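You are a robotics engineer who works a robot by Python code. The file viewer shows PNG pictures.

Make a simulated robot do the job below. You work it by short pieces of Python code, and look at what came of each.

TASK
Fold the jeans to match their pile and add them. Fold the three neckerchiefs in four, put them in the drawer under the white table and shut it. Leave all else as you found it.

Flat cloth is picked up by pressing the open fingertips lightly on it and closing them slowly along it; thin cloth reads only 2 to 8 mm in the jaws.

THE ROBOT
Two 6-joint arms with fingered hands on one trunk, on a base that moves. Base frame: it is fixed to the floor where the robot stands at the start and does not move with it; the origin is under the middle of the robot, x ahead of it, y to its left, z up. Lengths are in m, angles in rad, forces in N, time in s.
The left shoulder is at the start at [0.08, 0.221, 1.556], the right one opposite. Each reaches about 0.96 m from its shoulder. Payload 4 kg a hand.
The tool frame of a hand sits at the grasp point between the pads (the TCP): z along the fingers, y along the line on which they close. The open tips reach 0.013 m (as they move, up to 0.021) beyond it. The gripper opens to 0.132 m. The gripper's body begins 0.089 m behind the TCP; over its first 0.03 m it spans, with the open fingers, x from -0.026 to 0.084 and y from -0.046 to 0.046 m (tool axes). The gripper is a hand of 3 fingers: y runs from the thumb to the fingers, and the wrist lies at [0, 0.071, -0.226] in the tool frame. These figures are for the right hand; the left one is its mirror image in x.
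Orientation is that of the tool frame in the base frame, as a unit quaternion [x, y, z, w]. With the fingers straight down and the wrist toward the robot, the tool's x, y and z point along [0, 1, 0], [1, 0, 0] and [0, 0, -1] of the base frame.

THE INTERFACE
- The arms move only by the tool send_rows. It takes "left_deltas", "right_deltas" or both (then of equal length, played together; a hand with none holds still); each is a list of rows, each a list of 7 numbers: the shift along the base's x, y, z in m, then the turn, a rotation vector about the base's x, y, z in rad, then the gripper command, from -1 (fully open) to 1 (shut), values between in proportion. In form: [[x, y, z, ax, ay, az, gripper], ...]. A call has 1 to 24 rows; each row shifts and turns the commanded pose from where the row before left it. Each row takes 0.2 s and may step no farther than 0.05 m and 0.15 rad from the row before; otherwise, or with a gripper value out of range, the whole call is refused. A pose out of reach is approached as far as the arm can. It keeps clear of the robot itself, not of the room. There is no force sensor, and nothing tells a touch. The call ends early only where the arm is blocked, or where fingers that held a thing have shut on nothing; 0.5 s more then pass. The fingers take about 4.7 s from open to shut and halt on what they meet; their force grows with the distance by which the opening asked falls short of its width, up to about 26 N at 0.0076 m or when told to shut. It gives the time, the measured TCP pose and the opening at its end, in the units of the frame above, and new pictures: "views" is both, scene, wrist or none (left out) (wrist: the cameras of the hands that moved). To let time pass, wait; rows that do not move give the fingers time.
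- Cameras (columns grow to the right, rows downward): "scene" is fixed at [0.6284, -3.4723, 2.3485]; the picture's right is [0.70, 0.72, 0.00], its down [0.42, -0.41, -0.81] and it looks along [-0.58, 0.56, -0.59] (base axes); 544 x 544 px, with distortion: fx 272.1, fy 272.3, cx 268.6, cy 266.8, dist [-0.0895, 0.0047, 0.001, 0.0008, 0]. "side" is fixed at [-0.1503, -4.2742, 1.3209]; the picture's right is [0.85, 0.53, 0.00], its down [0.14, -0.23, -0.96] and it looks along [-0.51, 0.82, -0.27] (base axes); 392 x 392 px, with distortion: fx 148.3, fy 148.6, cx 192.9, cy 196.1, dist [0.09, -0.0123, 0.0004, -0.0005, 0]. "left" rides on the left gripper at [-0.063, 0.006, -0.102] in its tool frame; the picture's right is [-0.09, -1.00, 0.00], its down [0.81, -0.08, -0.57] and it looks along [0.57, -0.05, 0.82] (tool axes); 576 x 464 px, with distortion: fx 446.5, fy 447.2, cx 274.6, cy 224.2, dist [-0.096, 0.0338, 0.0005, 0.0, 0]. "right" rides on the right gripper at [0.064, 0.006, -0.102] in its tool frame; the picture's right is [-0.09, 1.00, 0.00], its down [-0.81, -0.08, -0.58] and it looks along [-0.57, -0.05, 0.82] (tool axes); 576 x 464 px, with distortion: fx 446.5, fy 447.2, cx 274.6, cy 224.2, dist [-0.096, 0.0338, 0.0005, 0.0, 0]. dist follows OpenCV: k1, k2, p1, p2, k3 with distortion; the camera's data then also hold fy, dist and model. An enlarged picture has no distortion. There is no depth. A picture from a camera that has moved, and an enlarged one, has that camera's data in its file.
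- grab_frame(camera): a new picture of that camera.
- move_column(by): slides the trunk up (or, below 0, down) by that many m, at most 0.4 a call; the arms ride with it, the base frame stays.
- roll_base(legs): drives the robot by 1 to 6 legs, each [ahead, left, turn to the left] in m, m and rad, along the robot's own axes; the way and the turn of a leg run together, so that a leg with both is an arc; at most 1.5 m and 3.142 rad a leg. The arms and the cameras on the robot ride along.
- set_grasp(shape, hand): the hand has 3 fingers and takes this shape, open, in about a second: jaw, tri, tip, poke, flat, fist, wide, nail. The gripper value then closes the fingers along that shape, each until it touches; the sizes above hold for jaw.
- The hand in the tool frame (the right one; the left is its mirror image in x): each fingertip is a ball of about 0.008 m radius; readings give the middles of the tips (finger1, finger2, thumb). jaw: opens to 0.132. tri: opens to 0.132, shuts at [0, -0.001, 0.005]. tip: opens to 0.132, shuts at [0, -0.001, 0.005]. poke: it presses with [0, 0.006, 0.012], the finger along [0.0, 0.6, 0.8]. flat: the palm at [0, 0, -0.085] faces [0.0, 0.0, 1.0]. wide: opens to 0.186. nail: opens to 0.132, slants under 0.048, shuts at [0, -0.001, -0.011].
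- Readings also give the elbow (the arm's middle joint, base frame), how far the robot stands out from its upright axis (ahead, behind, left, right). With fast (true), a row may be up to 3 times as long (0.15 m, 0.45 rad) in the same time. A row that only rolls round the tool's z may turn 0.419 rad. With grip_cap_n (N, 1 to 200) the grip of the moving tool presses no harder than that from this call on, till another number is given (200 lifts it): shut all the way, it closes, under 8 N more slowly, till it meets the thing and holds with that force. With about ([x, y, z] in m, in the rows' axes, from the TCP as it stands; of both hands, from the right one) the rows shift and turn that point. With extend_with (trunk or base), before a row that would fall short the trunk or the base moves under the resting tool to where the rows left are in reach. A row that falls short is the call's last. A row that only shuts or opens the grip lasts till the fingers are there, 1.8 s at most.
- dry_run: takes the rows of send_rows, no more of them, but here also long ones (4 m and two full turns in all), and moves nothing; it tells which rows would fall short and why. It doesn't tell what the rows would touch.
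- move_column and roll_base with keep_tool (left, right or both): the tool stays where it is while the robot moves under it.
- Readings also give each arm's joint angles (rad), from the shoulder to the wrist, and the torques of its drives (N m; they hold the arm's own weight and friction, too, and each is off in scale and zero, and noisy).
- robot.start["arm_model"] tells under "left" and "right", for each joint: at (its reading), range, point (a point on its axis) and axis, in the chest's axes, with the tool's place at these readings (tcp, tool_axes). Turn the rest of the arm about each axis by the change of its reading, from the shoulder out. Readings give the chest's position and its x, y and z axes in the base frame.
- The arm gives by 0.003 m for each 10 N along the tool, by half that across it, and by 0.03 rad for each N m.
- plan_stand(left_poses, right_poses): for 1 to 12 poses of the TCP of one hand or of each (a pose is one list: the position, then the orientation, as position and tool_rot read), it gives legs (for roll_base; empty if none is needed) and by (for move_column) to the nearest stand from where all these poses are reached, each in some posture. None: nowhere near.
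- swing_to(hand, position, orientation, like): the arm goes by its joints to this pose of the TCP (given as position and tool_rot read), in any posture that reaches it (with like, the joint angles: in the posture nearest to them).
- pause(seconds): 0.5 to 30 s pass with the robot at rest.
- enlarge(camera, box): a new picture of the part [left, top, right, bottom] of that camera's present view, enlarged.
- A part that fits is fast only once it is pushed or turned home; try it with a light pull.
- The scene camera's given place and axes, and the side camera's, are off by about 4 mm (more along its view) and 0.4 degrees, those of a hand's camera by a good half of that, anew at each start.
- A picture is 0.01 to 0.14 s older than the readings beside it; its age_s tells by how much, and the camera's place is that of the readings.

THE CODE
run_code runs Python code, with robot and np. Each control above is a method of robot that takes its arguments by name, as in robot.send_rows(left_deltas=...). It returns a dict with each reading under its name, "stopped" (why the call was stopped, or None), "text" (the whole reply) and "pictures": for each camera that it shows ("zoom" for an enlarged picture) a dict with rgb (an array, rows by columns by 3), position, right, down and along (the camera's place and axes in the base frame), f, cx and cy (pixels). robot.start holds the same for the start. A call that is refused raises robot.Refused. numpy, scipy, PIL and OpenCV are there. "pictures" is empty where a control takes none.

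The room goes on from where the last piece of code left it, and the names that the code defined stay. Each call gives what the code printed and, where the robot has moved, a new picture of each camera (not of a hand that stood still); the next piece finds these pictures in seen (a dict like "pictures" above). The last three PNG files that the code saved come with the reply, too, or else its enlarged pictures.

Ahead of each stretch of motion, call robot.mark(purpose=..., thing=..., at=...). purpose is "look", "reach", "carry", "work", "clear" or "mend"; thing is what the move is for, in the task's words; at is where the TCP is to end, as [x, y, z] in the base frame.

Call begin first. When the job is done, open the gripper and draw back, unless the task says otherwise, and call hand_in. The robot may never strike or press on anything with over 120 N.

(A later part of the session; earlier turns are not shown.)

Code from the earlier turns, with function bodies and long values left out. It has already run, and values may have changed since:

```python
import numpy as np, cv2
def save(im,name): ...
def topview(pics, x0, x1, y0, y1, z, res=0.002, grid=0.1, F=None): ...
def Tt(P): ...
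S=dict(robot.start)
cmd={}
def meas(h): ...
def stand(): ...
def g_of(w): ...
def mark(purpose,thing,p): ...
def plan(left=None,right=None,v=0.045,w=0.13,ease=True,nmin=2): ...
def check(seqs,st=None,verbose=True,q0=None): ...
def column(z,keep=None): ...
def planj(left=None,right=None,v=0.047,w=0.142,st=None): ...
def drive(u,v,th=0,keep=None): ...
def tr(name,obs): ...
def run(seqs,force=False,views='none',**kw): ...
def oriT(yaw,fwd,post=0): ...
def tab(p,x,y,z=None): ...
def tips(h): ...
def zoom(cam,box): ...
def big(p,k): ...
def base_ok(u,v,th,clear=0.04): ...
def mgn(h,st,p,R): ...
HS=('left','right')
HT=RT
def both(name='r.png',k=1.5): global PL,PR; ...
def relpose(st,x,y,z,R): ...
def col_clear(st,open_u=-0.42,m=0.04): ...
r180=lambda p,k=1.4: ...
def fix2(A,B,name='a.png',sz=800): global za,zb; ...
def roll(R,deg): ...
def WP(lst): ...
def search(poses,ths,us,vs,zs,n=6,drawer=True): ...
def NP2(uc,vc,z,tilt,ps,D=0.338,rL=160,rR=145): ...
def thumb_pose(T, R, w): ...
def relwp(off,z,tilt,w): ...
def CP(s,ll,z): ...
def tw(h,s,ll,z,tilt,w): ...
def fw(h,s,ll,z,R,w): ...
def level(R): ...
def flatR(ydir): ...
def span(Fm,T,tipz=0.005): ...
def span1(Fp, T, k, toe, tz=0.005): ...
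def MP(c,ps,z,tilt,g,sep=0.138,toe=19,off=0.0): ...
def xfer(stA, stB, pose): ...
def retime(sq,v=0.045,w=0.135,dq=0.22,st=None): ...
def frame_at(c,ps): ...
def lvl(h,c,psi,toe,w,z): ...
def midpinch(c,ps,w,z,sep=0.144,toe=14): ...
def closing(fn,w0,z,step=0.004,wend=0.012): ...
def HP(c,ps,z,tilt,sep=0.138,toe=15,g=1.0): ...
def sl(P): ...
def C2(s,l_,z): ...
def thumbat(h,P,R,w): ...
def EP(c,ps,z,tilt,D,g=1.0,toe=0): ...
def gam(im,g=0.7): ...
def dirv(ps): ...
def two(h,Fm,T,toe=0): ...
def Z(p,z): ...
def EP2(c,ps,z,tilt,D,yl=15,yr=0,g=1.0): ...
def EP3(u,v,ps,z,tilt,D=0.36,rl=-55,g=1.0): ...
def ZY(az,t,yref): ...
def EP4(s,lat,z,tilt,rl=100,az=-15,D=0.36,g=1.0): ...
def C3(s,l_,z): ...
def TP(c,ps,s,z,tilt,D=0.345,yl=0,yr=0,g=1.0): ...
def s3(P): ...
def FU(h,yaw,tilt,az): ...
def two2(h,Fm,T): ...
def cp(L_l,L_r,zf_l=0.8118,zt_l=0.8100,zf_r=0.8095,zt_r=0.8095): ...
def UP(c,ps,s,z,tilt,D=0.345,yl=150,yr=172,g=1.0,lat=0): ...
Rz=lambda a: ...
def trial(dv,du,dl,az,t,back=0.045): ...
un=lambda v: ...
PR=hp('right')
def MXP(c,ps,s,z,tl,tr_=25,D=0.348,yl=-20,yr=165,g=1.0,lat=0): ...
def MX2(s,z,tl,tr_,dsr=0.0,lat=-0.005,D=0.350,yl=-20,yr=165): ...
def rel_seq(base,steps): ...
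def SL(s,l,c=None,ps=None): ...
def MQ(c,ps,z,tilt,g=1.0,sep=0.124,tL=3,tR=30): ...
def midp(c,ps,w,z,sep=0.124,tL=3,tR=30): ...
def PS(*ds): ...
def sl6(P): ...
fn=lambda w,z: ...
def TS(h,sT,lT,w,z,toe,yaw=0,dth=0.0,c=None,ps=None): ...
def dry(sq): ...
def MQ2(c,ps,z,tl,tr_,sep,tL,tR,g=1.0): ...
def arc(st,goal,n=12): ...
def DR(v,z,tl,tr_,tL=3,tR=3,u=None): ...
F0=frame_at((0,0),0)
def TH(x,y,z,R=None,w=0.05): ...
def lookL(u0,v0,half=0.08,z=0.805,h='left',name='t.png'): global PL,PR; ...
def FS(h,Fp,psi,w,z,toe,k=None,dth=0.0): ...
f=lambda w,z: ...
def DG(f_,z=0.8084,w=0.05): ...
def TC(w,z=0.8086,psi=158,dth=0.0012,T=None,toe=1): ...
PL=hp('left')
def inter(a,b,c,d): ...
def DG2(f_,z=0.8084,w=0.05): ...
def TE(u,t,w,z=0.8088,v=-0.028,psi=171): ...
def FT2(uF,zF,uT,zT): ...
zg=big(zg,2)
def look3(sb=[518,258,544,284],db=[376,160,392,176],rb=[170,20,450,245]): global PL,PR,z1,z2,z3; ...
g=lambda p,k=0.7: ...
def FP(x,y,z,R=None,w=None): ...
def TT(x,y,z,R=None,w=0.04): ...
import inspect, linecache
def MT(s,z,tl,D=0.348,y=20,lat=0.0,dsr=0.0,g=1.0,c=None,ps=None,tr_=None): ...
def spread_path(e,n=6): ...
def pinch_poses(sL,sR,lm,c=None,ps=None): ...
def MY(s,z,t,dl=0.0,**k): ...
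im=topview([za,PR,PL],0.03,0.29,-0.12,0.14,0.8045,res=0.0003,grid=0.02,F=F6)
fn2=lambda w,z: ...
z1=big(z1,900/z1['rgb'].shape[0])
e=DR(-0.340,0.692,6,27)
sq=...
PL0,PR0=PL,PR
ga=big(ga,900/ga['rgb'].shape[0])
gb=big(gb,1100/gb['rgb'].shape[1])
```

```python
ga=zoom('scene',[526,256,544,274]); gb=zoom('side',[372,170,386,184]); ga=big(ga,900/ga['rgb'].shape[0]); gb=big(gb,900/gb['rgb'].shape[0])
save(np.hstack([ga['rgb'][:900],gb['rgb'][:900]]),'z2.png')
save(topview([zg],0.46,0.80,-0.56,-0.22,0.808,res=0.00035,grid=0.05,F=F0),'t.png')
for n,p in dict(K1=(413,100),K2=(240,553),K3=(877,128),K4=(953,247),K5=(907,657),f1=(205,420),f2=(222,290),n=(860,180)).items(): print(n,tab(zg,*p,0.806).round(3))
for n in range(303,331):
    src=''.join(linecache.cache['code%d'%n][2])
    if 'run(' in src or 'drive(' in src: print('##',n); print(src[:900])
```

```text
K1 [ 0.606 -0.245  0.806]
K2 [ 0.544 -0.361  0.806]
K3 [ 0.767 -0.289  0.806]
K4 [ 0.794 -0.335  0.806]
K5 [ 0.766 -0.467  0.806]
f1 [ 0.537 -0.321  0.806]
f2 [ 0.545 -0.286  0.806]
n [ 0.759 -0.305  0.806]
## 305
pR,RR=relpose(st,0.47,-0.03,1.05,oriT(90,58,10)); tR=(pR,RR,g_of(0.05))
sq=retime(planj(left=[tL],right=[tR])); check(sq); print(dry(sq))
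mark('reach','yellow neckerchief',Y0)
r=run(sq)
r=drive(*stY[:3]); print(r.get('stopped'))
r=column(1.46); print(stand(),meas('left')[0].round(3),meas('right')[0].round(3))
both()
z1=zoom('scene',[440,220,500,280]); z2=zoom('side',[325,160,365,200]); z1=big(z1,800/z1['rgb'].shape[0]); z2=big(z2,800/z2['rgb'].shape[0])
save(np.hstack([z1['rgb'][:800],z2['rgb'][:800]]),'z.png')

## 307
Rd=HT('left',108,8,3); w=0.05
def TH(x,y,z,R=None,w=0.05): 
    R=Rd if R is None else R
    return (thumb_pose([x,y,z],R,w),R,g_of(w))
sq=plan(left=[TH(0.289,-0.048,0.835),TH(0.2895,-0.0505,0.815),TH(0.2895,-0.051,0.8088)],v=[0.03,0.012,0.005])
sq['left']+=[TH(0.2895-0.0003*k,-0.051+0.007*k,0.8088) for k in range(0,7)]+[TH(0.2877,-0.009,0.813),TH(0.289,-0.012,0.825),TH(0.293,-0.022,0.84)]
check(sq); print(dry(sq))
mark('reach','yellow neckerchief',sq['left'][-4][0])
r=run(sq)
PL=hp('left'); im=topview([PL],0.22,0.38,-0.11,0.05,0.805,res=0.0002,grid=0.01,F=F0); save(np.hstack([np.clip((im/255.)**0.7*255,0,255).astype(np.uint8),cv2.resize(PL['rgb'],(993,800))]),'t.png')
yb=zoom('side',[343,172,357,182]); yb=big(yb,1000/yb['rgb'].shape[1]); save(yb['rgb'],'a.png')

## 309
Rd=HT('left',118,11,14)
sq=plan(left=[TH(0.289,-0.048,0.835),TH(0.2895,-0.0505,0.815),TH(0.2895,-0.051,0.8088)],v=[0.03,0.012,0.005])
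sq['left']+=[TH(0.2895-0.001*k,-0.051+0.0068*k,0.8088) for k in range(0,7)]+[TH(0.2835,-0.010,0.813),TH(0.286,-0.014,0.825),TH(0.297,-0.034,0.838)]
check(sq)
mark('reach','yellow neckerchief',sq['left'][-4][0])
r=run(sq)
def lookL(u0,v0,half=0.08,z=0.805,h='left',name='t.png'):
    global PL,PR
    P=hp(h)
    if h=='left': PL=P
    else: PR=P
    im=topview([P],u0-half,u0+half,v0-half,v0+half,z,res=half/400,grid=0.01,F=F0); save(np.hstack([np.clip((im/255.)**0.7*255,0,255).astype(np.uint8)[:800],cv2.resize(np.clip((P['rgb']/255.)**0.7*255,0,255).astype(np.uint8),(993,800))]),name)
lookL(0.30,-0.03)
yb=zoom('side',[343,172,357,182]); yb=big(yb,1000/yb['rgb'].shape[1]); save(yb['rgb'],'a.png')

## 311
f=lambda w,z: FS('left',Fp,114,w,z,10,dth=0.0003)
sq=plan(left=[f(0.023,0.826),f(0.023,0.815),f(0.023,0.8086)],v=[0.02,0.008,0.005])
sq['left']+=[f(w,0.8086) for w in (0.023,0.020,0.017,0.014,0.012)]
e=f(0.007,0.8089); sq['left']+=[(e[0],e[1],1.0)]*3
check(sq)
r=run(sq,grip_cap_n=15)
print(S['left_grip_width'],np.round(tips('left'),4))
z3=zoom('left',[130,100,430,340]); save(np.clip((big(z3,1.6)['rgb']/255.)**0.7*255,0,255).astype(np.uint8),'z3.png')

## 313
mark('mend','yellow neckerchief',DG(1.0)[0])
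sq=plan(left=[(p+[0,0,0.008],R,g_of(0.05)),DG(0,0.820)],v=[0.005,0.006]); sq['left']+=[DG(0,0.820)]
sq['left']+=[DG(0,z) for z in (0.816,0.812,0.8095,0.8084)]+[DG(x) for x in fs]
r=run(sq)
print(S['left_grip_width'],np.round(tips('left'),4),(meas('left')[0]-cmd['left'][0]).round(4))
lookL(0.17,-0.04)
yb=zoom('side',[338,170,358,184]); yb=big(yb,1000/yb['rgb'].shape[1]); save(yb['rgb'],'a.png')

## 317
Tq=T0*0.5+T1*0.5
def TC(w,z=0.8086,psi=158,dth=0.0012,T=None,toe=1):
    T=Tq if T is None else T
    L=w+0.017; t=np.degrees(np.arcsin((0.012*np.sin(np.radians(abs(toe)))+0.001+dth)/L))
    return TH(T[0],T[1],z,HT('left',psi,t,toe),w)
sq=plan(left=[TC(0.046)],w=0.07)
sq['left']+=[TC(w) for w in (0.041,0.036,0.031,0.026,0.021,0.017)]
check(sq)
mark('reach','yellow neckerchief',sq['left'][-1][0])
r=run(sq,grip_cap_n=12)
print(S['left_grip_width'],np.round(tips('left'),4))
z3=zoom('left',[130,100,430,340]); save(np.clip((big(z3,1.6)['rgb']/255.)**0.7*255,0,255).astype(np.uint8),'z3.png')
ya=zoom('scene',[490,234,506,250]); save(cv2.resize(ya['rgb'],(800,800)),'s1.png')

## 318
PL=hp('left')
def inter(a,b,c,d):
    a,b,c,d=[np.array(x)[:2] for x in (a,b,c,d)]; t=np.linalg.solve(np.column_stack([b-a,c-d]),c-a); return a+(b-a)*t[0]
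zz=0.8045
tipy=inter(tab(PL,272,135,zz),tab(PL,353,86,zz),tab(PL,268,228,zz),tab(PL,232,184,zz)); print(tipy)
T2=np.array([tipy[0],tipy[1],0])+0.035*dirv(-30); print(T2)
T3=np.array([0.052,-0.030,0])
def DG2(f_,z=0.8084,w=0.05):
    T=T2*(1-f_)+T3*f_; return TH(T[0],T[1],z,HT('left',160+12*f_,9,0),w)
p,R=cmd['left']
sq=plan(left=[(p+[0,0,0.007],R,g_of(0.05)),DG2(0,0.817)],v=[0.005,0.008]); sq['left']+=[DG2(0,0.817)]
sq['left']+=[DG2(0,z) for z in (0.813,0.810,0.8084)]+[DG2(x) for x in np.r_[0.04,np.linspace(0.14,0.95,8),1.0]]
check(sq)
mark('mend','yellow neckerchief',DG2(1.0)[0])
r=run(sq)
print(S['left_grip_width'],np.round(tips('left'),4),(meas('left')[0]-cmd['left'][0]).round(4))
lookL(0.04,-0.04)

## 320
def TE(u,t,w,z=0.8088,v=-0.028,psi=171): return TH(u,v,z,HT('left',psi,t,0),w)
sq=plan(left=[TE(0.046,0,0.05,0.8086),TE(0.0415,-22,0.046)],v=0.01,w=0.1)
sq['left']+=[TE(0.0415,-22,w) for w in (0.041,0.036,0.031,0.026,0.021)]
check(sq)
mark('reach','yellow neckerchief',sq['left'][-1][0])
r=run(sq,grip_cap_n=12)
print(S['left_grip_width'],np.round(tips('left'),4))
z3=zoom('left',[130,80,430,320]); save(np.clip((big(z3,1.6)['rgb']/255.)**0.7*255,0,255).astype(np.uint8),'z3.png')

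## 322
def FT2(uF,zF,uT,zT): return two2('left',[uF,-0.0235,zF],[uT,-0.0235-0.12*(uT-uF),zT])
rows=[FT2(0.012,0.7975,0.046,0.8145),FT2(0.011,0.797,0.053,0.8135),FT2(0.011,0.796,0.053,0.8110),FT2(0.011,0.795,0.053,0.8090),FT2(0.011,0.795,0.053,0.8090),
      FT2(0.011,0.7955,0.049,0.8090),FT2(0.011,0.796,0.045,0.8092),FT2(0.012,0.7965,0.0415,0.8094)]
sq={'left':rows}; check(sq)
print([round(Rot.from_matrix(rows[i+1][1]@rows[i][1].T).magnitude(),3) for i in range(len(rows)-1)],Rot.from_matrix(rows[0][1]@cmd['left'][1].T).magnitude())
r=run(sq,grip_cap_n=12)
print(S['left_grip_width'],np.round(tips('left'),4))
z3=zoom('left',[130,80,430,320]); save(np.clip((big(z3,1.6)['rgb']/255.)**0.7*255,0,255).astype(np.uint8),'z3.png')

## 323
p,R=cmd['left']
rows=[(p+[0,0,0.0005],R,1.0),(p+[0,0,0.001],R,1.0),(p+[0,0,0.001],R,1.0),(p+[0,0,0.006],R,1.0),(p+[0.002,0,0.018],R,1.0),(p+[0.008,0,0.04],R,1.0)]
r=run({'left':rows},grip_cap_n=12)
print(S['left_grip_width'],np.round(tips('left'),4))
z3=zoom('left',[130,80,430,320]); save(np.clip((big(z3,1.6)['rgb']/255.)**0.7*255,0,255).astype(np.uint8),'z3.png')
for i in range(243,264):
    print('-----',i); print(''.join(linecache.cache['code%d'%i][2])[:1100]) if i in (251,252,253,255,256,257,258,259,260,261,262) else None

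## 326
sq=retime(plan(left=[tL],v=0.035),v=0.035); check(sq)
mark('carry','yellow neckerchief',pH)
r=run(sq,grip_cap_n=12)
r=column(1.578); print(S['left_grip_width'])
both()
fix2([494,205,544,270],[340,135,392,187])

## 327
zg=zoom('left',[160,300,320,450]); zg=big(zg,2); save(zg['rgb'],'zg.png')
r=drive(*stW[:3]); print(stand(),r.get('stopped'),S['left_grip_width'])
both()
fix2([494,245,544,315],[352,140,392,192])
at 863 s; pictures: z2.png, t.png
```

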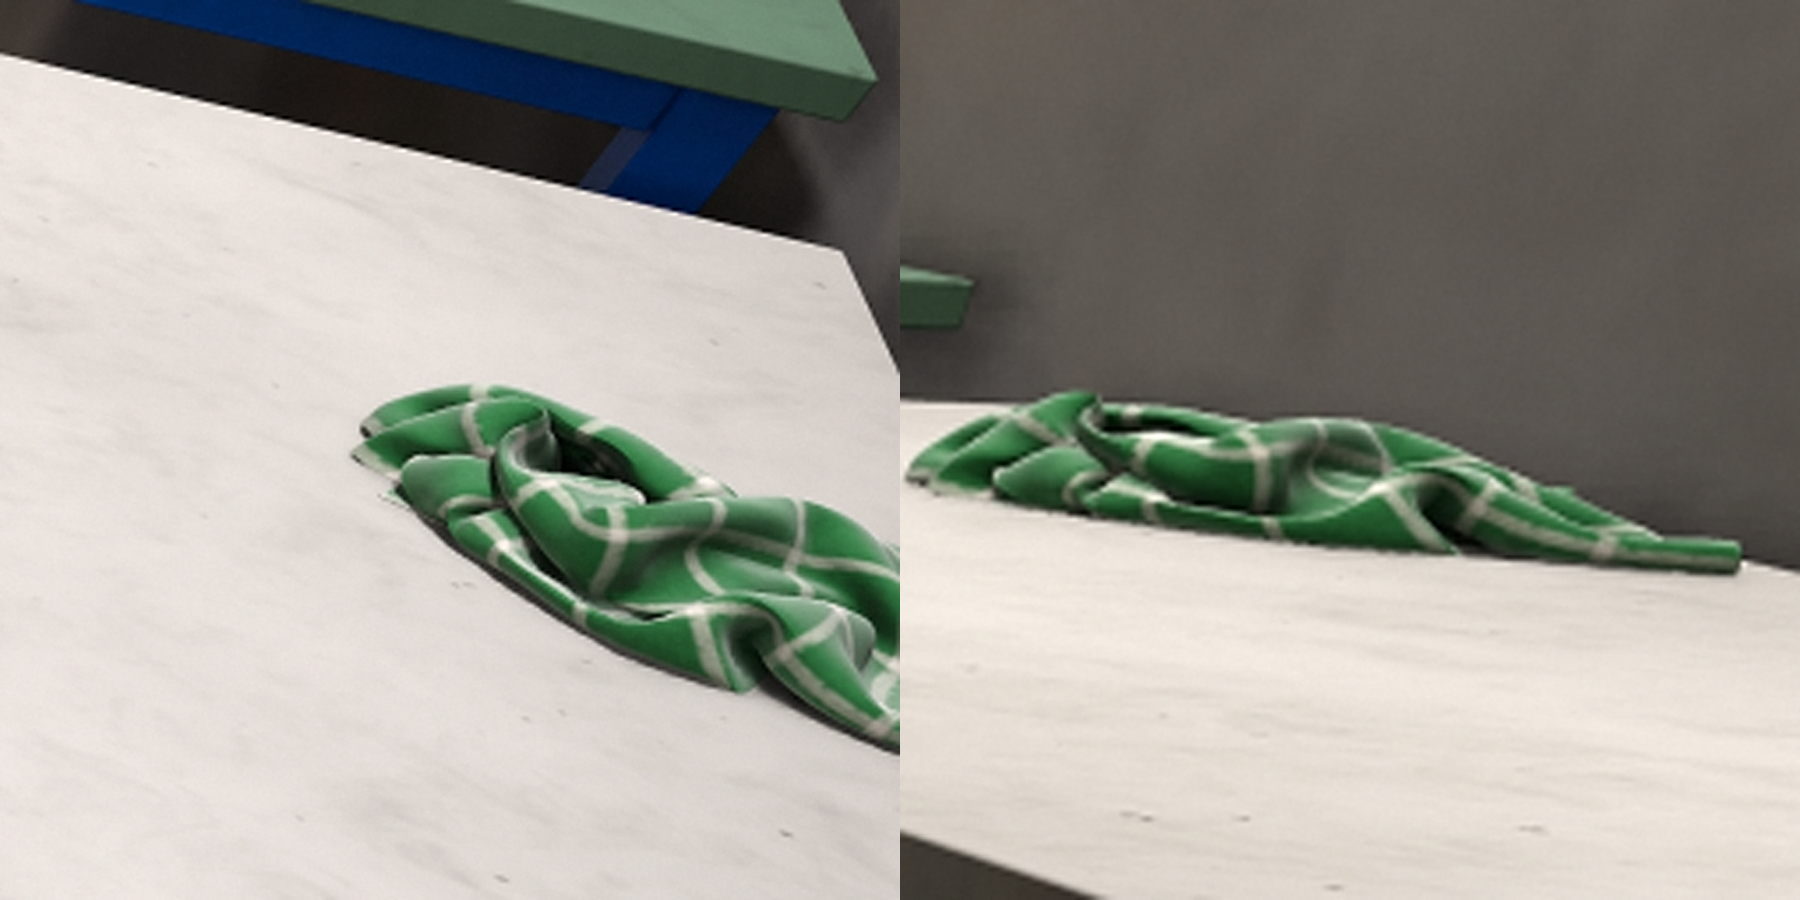

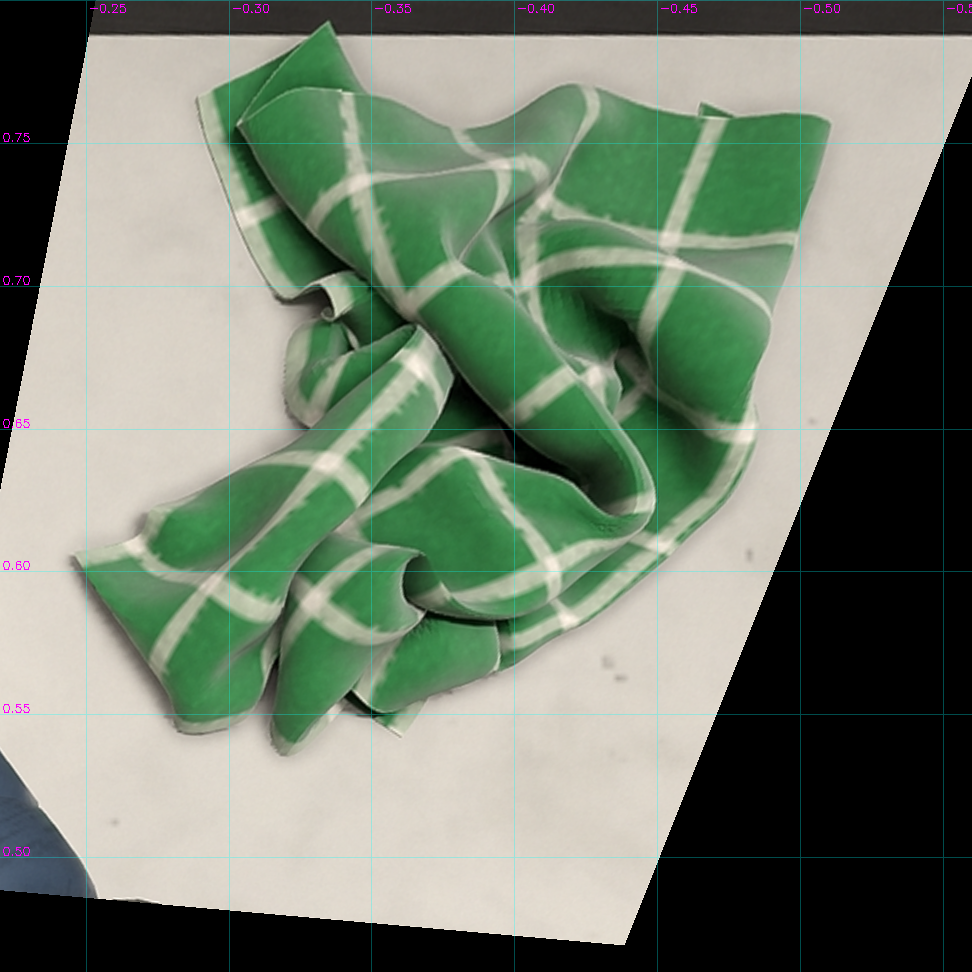

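```python
print(tr('K2',[(zg,240,553),(ga,380,497)]), tab(ga,380,497,0.804))
print(tr('f1',[(zg,205,420),(ga,352,455)]), tr('f2',[(zg,225,300),(ga,362,428)]))
print(tr('cross',[(zg,385,405),(ga,472,410)]))
K1=np.array([0.595,-0.258,0.812])
for nm,Rs in [('psi 65',[HT('right',65,4,0)]),('psi 122',[HT('right',122,3,0)]),('both',[HT('right',65,4,0),HT('right',122,3,0),HT('right',30,5,0)])]:
    poses=[('right',K1,R) for R in Rs]+[('right',K1+[-0.02,0.03,0.08],Rs[0])]
    print(nm); res=search(poses,[20,30,40,50,60],[-0.02,-0.05,-0.08,-0.11],[-0.55,-0.59,-0.63,-0.67],[1.36,1.42,1.48],n=4)
```

```text
K2 [ 0.5414 -0.3615  0.8031] [0.0034, 0.0034]
[ 0.54136613 -0.36149616  0.803063  ] [ 0.53665255 -0.36591947  0.804     ]
f1 [ 0.5347 -0.3211  0.8032] [0.0032, 0.0032]
f2 [ 0.5423 -0.2884  0.8045] [0.0037, 0.0037]
[ 0.53466667 -0.3210577   0.80318025] [ 0.54225449 -0.2884003   0.80453397]
cross [ 0.5682 -0.314   0.8416] [0.0067, 0.0067]
[ 0.56817767 -0.31400276  0.84163334]
psi 65
(-0.26, -0.11, -0.55, 60, 1.36, array([ 0.  , -0.26]))
(-9.0, -0.02, -0.67, 20, 1.36, array([-9]))
(-9.0, -0.02, -0.67, 20, 1.42, array([-9]))
(-9.0, -0.02, -0.67, 20, 1.48, array([-9]))
psi 122
(0.25, -0.11, -0.55, 60, 1.42, array([0.38, 0.25]))
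(0.15, -0.08, -0.59, 50, 1.36, array([0.31, 0.15]))
(0.15, -0.11, -0.59, 60, 1.36, array([0.36, 0.15]))
(0.12, -0.11, -0.55, 60, 1.36, array([0.33, 0.12]))
both
(-0.04, -0.11, -0.55, 60, 1.36, array([ 0.  ,  0.33, -0.04]))
(-9.0, -0.02, -0.67, 20, 1.36, array([-9]))
(-9.0, -0.02, -0.67, 20, 1.42, array([-9]))
(-9.0, -0.02, -0.67, 20, 1.48, array([-9]))
at 863 s; pictures: none, as the robot has not moved
```

```python
for h,nm,Rs in [('left','psi 65',[HT('left',65,4,0)]),('left','psi 122',[HT('left',122,3,0)]),('left','psi 30',[HT('left',30,4,0)]),('left','psi -58',[HT('left',-58,3,0)])]:
    poses=[(h,K1,R) for R in Rs]+[(h,K1+[-0.02,0.02,0.07],Rs[0])]
    print(h,nm); res=search(poses,[-30,-15,0,15,30],[0.04,0.02,0.0,-0.03],[-0.62,-0.65,-0.68],[1.40,1.46],n=3)
H1=np.array([0.575,-0.375,0.82])
for h,nm,Rs in [('right','psi 20 t25',[HT('right',20,25,0)]),('right','psi 100',[HT('right',100,3,0)]),('right','psi 100 toe-15',[HT('right',100,3,-15)])]:
    poses=[(h,H1,R) for R in Rs]+[(h,H1+[-0.02,0.0,0.07],Rs[0])]
    print(h,nm); res=search(poses,[15,30,45,60],[0.0,-0.03,-0.06,-0.10],[-0.58,-0.62,-0.66],[1.40,1.46],n=3)
```

```text
left psi 65
(-0.01, 0.04, -0.68, 0, 1.4, array([-0.01]))
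(-0.03, 0.02, -0.68, 0, 1.46, array([ 0.19, -0.03]))
(-0.08, 0.04, -0.68, 0, 1.46, array([ 0.2 , -0.08]))
left psi 122
(0.43, 0.0, -0.68, 0, 1.46, array([0.48, 0.43]))
(0.41, 0.0, -0.65, 15, 1.4, array([0.51, 0.41]))
(0.4, 0.0, -0.68, 15, 1.4, array([0.42, 0.4 ]))
left psi 30
(-0.07, 0.02, -0.68, 0, 1.4, array([-0.07]))
(-0.12, 0.04, -0.68, 0, 1.4, array([-0.12]))
(-0.14, 0.02, -0.68, 0, 1.46, array([-0.14]))
left psi -58
(0.29, 0.0, -0.68, 0, 1.46, array([0.29, 0.29]))
(0.27, 0.02, -0.68, 0, 1.46, array([0.46, 0.27]))
(0.25, 0.04, -0.68, 0, 1.46, array([0.42, 0.25]))
right psi 20 t25
(0.19, -0.03, -0.66, 30, 1.46, array([0.24, 0.19]))
(0.17, -0.06, -0.62, 30, 1.46, array([0.31, 0.17]))
(0.16, -0.1, -0.66, 45, 1.46, array([0.34, 0.16]))
right psi 100
(0.1, -0.1, -0.66, 60, 1.46, array([0.22, 0.1 ]))
(0.09, -0.1, -0.58, 60, 1.46, array([0.31, 0.09]))
(0.08, -0.1, -0.62, 60, 1.46, array([0.33, 0.08]))
right psi 100 toe-15
(0.22, -0.1, -0.62, 45, 1.46, array([0.39, 0.22]))
(0.21, -0.1, -0.58, 60, 1.46, array([0.4 , 0.21]))
(0.19, -0.1, -0.62, 60, 1.46, array([0.39, 0.19]))
at 863 s; pictures: none, as the robot has not moved
```

```python
st=stand(); stG=(0.0,-0.685,np.radians(2),1.46)
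print([(base_ok(*s,clear=0.03),col_clear(s,-0.36,0.03)) for s in arc(st,stG)])
hvG=(np.array([0.592,-0.252,0.885]),HT('left',122,8,0),g_of(0.05))
print(mgn('left',stG,*hvG[:2]))
tL=xfer(stG,st,hvG); print(tL[0].round(3))
for R in (oriT(-60,75,8),oriT(-60,85,8),oriT(0,60,10),oriT(-30,70,10)):
    pR,RR=relpose(st,0.52,-0.14,1.13,R); print(mgn('right',st,pR,RR))
pR,RR=relpose(st,0.52,-0.14,1.13,oriT(-30,70,10)); tR=(pR,RR,g_of(0.04))
sq=retime(planj(left=[tL],right=[tR])); check(sq); print(dry(sq))
for k in range(0,len(sq['left']),2): print(k,sq['left'][k][0].round(3),sq['right'][k][0].round(3))
```

```text
[(True, True), (True, True), (True, True), (True, True), (True, True), (True, True), (True, True), (True, True), (True, True), (True, True), (True, True), (True, True)]
(np.float64(0.4727289476063601), array([ 0.41801059,  0.4931447 ,  1.09870042,  0.55459519, -1.53440105,
        1.67257635]))
[-0.508 -0.114  1.003]
(np.float64(0.1206895082964885), array([ 0.03616642, -0.37931049,  2.07877751,  0.85527354, -1.07209965,
        0.27819388]))
(np.float64(0.09001004257262979), array([ 0.04604127, -0.40998996,  1.9902389 ,  1.04711873, -0.90806357,
       -0.01031777]))
(np.float64(0.28394933352897667), array([-0.18690252, -0.21605067,  2.1911535 , -0.00397715, -1.62807344,
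        0.01144114]))
(np.float64(0.17709319291252124), array([-0.05054629, -0.32290681,  2.16066321,  0.40936473, -1.30827318,
        0.1929821 ]))
check left rows 16 margin 0.11 at row 0 joint 4 wrist 1.53 elbow z 1.21 dq 0.08 q_end [ 0.42  0.49  1.1   0.55 -1.53  1.67]
check right rows 16 margin 0.18 at row 15 joint 1 wrist 1.31 elbow z 1.20 dq 0.05 q_end [-0.05 -0.32  2.16  0.41 -1.31  0.19]
[]
0 [-0.215 -0.345  0.886] [-0.054 -0.354  0.889]
2 [-0.241 -0.296  0.897] [-0.048 -0.34   0.914]
4 [-0.273 -0.252  0.911] [-0.04  -0.327  0.941]
6 [-0.311 -0.214  0.925] [-0.031 -0.316  0.972]
8 [-0.354 -0.181  0.942] [-0.021 -0.308  1.005]
10 [-0.399 -0.154  0.959] [-0.01  -0.302  1.041]
12 [-0.447 -0.133  0.978] [ 0.003 -0.299  1.079]
14 [-0.496 -0.117  0.998] [ 0.015 -0.299  1.12 ]
at 863 s; pictures: scene, side
```

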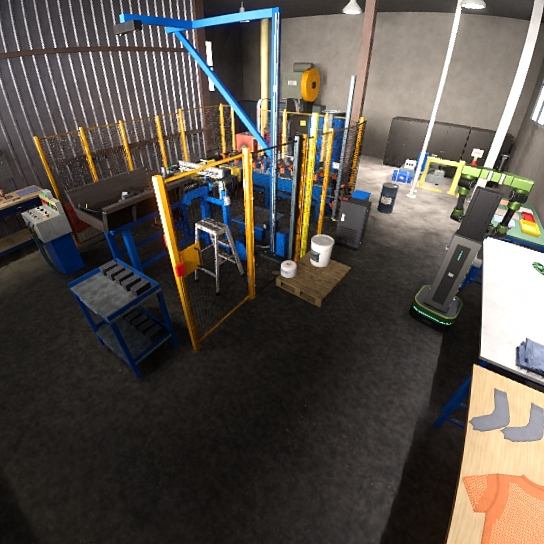

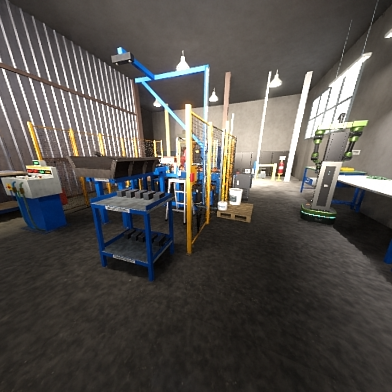

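```python
mark('reach','green neckerchief',K1)
r=run(sq)
r=drive(*stG[:3]); print(stand(),r.get('stopped'))
r=column(1.46); print(stand(),meas('left')[0].round(3),meas('right')[0].round(3))
lookL(0.59,-0.28,half=0.08,z=0.81)
z1=zoom('left',[130,0,480,280]); z1=big(z1,1000/z1['rgb'].shape[0]); save(g(z1,0.8),'z1.png')
```

```text
(np.float64(-0.003763280314505614), np.float64(-0.693849549773778), np.float64(0.02176353724505381), 1.5777) None
(np.float64(-0.0036652982963563023), np.float64(-0.693869537873222), np.float64(0.02176353724505381), 1.4601) [ 0.598 -0.27   0.886] [ 0.52  -0.822  1.014]
at 874 s; pictures: scene, right, left, side, t.png, z1.png
```

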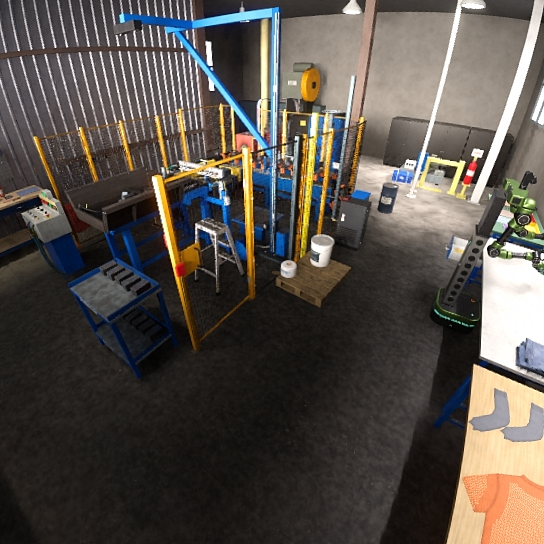

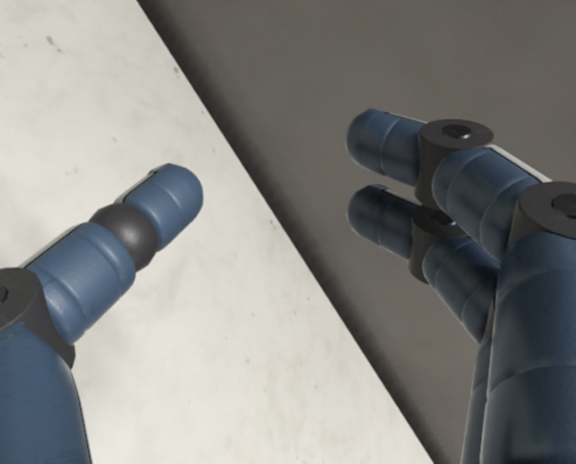

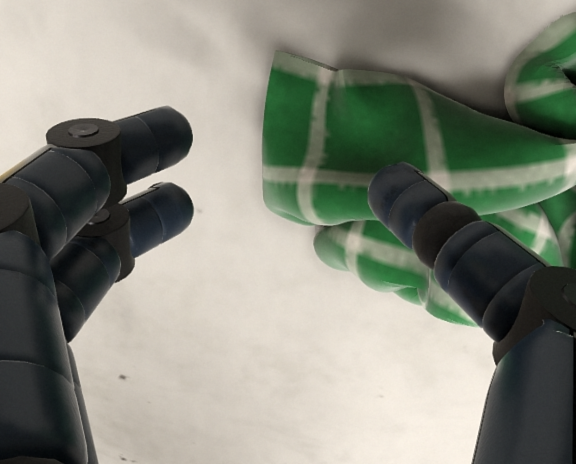

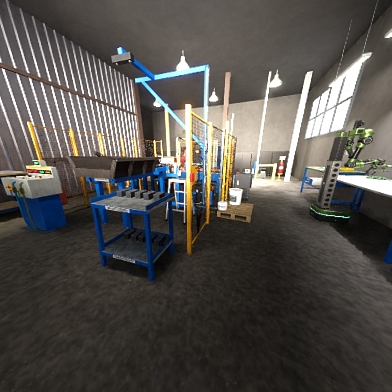

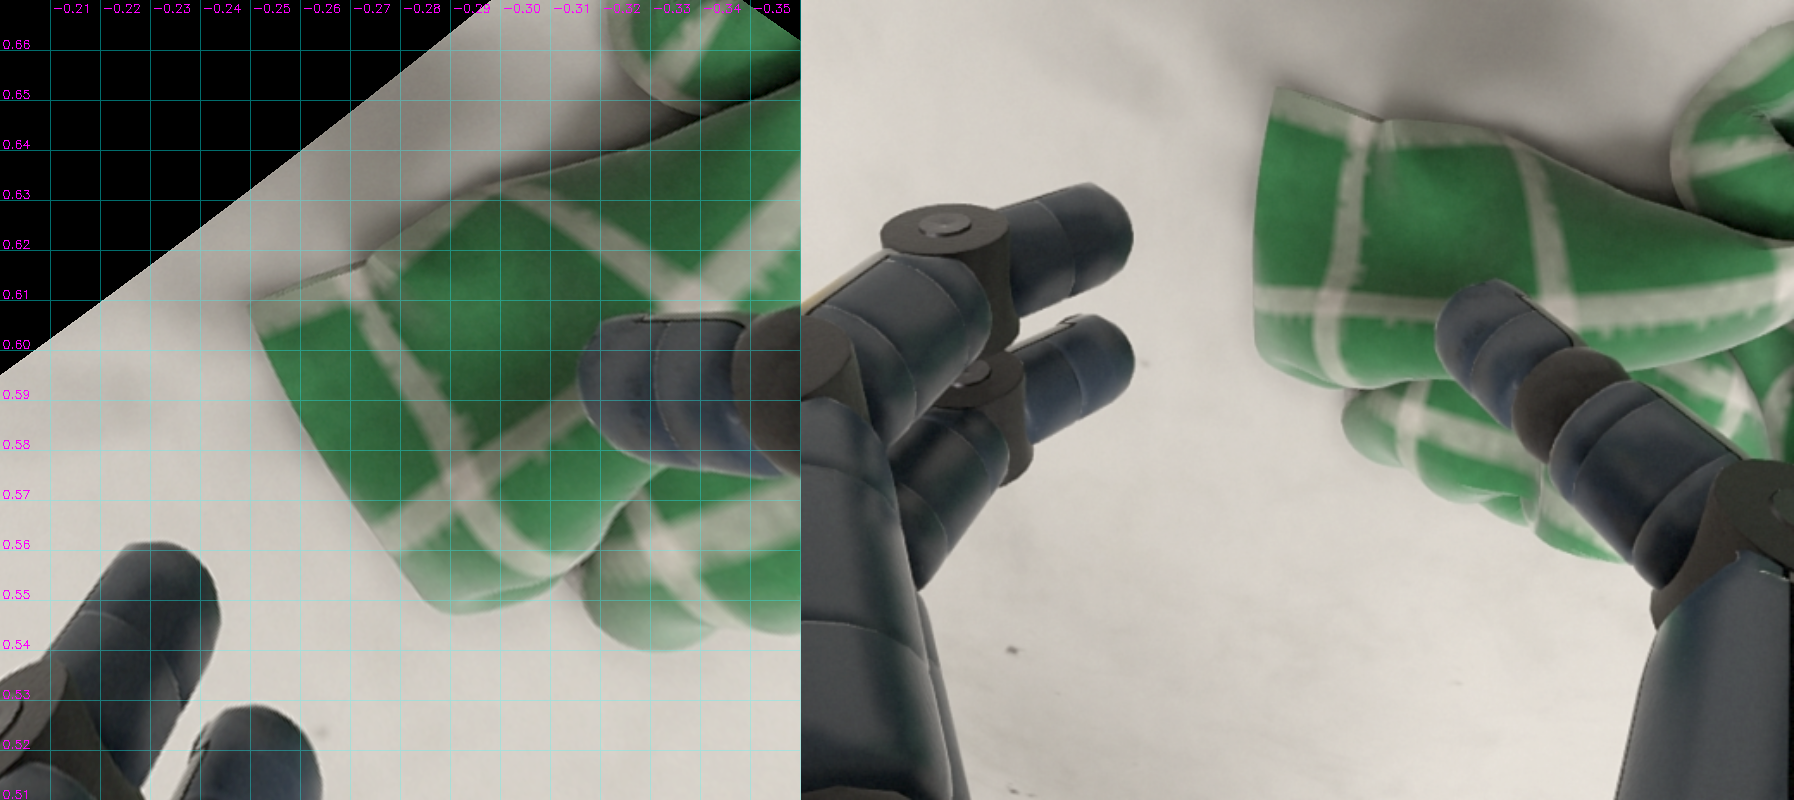

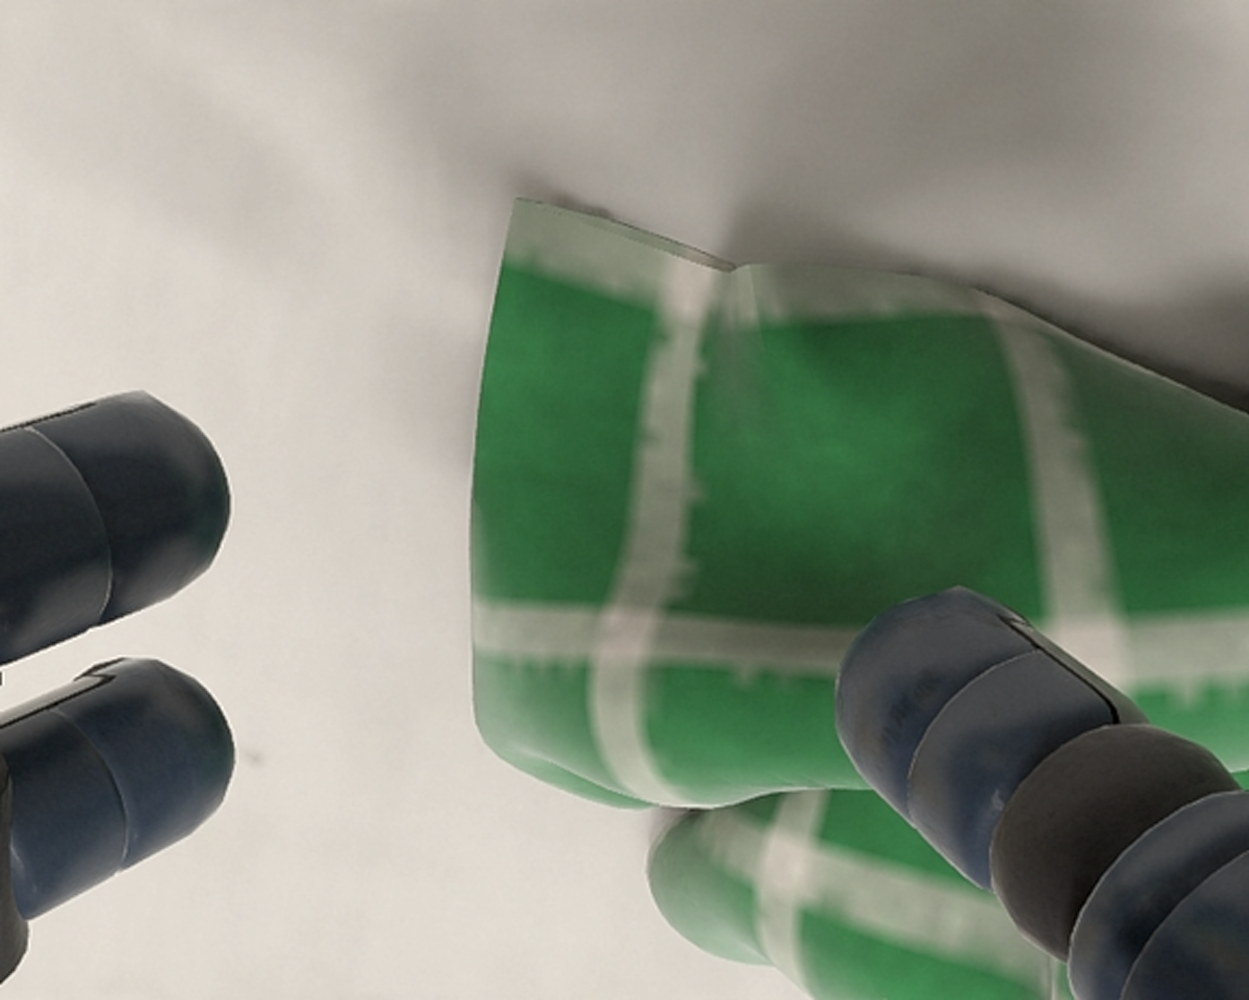

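```python
K=tr('tip',[(zg,413,101),(z1,517,199)])
A=tr('A',[(zg,430,172),(z1,688,288)])
B=tr('B',[(zg,395,270),(z1,625,628)])
E=tr('E',[(zg,290,243),(z1,472,622)])
C=tr('C',[(zg,537,372),(z1,1088,658)])
D=tr('D',[(zg,533,297),(z1,1005,310)])
kk=tr('kink',[(zg,442,174),(z1,737,268)])
for n,a,b_ in [('KA',K,A),('AB',A,B),('BE',B,E),('BC',B,C),('AD',A,D),('CD',C,D),('KE',K,E)]: print(n,np.linalg.norm(a-b_).round(4))
z3=zoom('left',[255,35,365,105]); save(g(big(z3,1400/z3['rgb'].shape[1]),0.8),'z3.png')
save(cv2.resize(g(zg,0.8)[60:400,180:520],None,fx=3,fy=3,interpolation=cv2.INTER_CUBIC),'z2.png')
```

```text
tip [ 0.6073 -0.2482  0.8025] [0.0016, 0.0016]
A [ 0.6114 -0.2704  0.8019] [0.0015, 0.0015]
B [ 0.5851 -0.2846  0.8329] [0.0015, 0.0015]
E [ 0.5632 -0.2755  0.8125] [0.0002, 0.0002]
C [ 0.6189 -0.3179  0.8484] [0.0012, 0.0012]
D [ 0.6332 -0.3019  0.8196] [0.0047, 0.0047]
kink [ 0.6163 -0.2733  0.7992] [0.0021, 0.0021]
KA 0.0226
AB 0.0431
BE 0.0313
BC 0.0499
AD 0.0422
CD 0.0359
KE 0.0528
at 874 s; pictures: z3.png, z2.png
```

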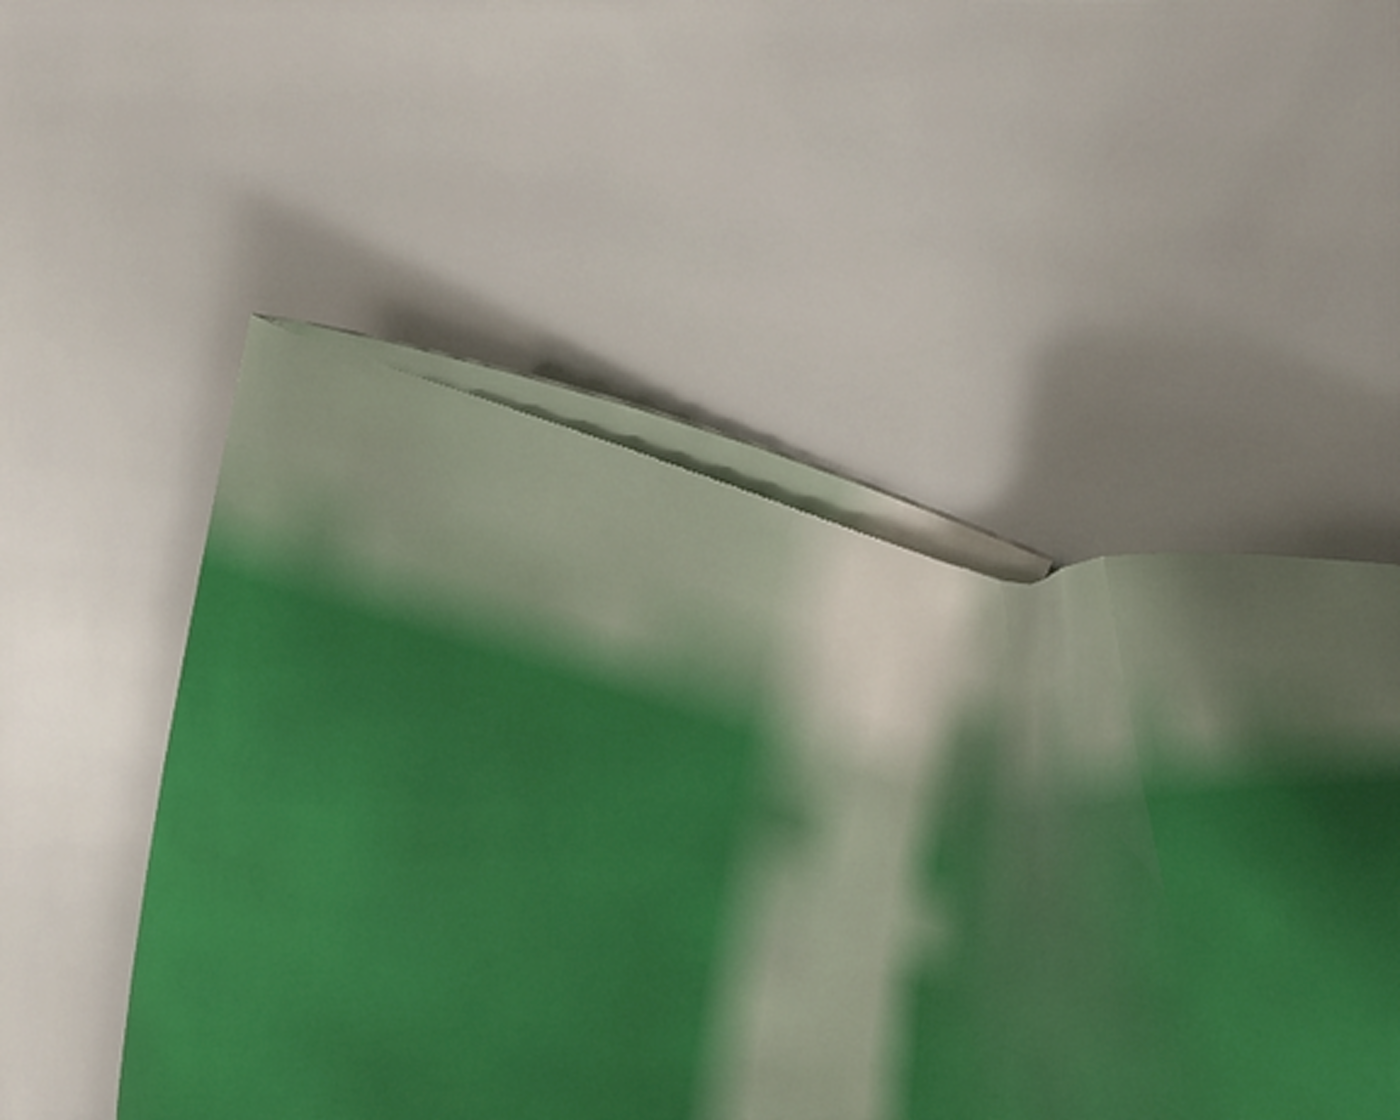

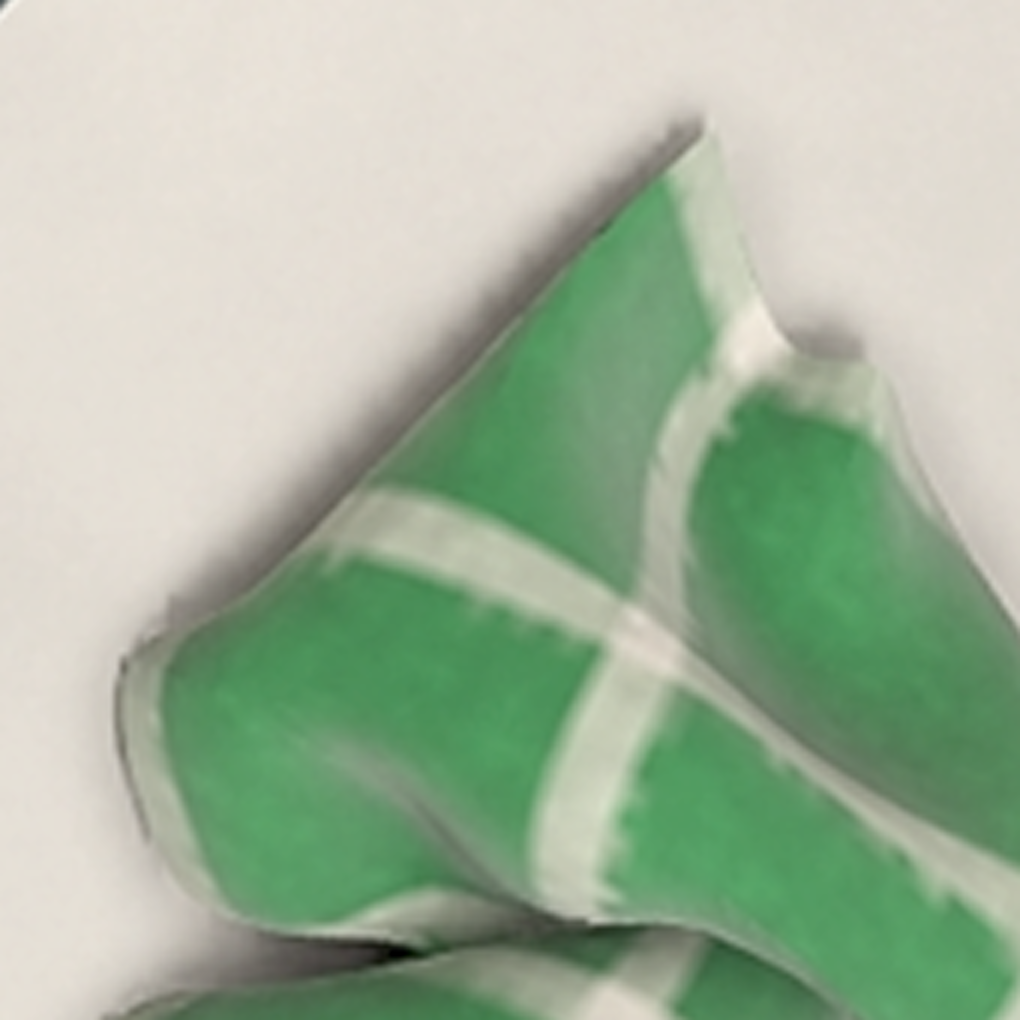

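```python
cP=np.array([0.5975,-0.2705,0.0]); d122=dirv(120)
def GP(w,z,t=1.0): return (Z(cP,z),HT('left',120,t,0),g_of(w))
sq=plan(left=[GP(0.048,0.84,3),GP(0.048,0.8145)],v=[0.022,0.009])
sq['left']+=[GP(w,0.8145) for w in (0.042,0.036,0.030,0.024,0.018)]+[(Z(cP,0.8148),HT('left',120,1,0),1.0)]*2
check(sq)
r=run(sq,grip_cap_n=14)
print(S['left_grip_width'],np.round(tips('left'),4))
z3=zoom('left',[110,60,450,330]); save(g(big(z3,1000/z3['rgb'].shape[0]),0.7),'z3.png')
```

```text
check left rows 13 margin 0.39 at row 5 joint 2 wrist 1.35 elbow z 1.15 dq 0.10 q_end [ 0.46  0.57  0.74  0.7  -1.35  1.44]
0.0085 [[ 0.6056 -0.2598  0.8122]
 [ 0.583  -0.2698  0.8116]
 [ 0.6006 -0.2754  0.8142]]
at 878 s; pictures: scene, left, side, z3.png
```

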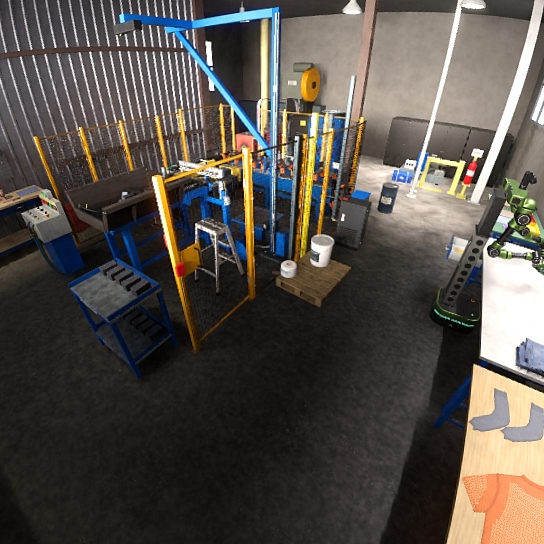

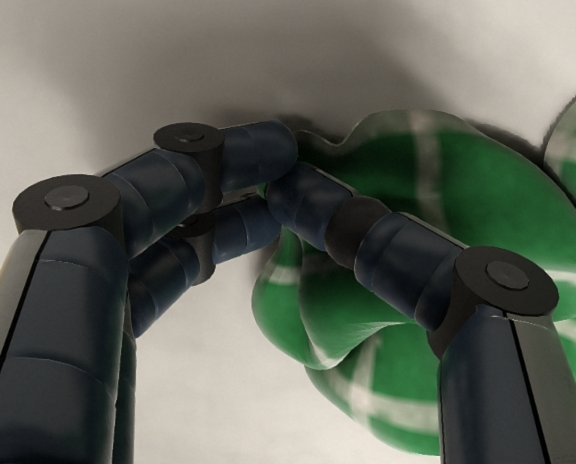

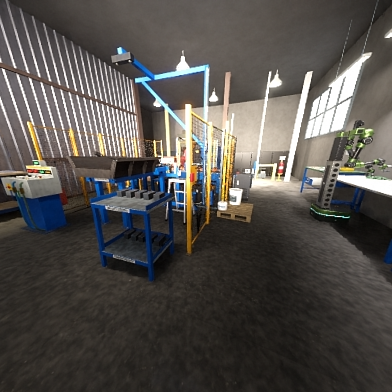

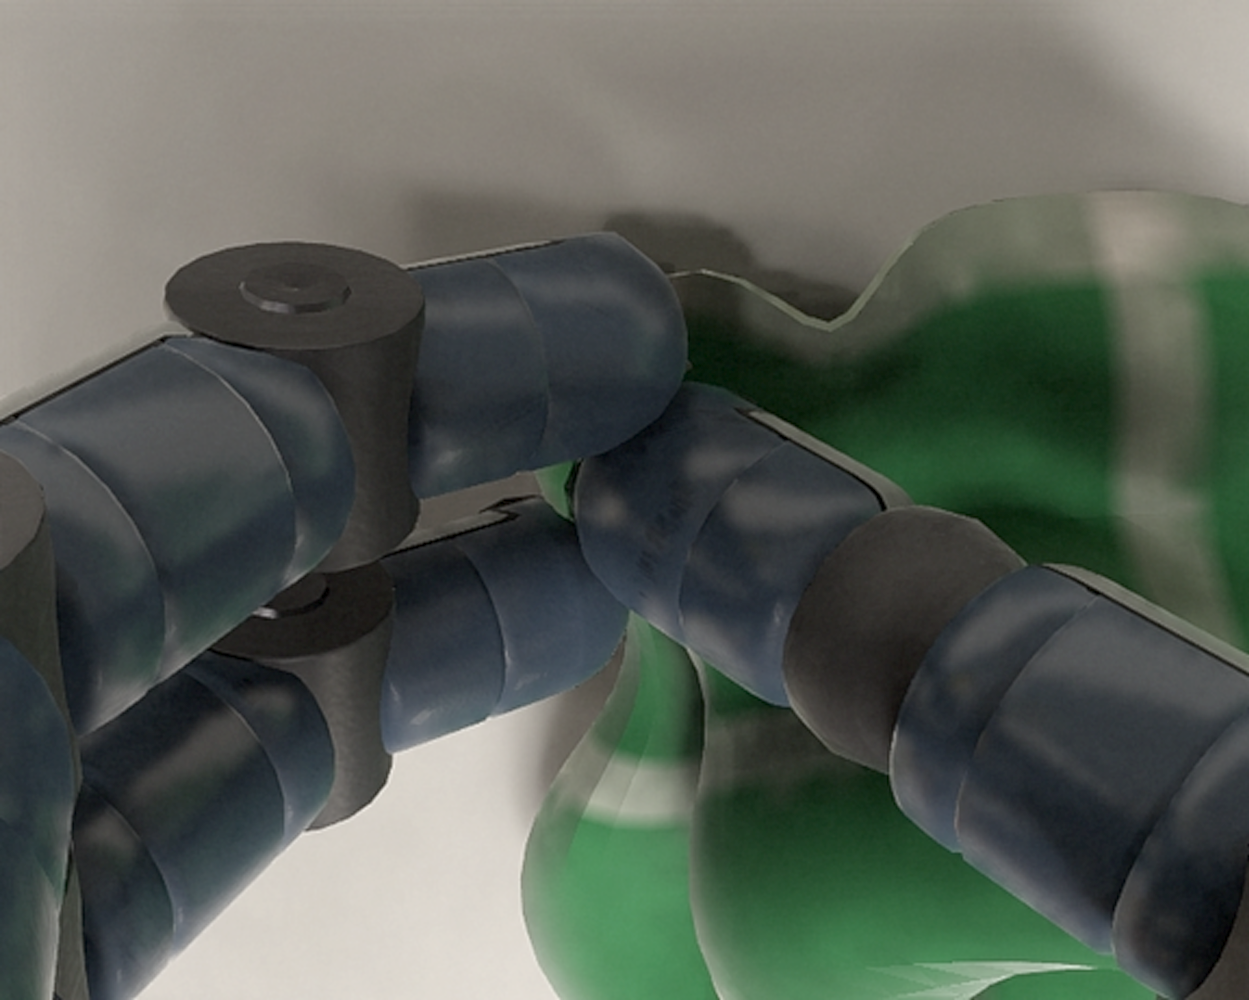

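```python
mark('carry','green neckerchief',[0.37,-0.975,1.44])
sq=plan(left=[(Z(cP,0.85),HT('left',116,5,0),1.0),(Z(cP+[0,-0.015,0],0.92),HT('left',102,16,0),1.0)],v=[0.012,0.02]); check(sq)
r=run(sq,grip_cap_n=20)
print(S['left_grip_width'])
fix2([514,240,544,280],[366,160,392,186],sz=900)
z3=zoom('left',[110,60,450,330]); save(g(big(z3,1000/z3['rgb'].shape[0]),0.7),'z3.png')
```

```text
check left rows 8 margin 0.26 at row 7 joint 4 wrist 1.36 elbow z 1.15 dq 0.08 q_end [ 0.33  0.5   1.2   0.42 -1.75  1.49]
0.0
at 880 s; pictures: scene, left, side, a.png, z3.png
```

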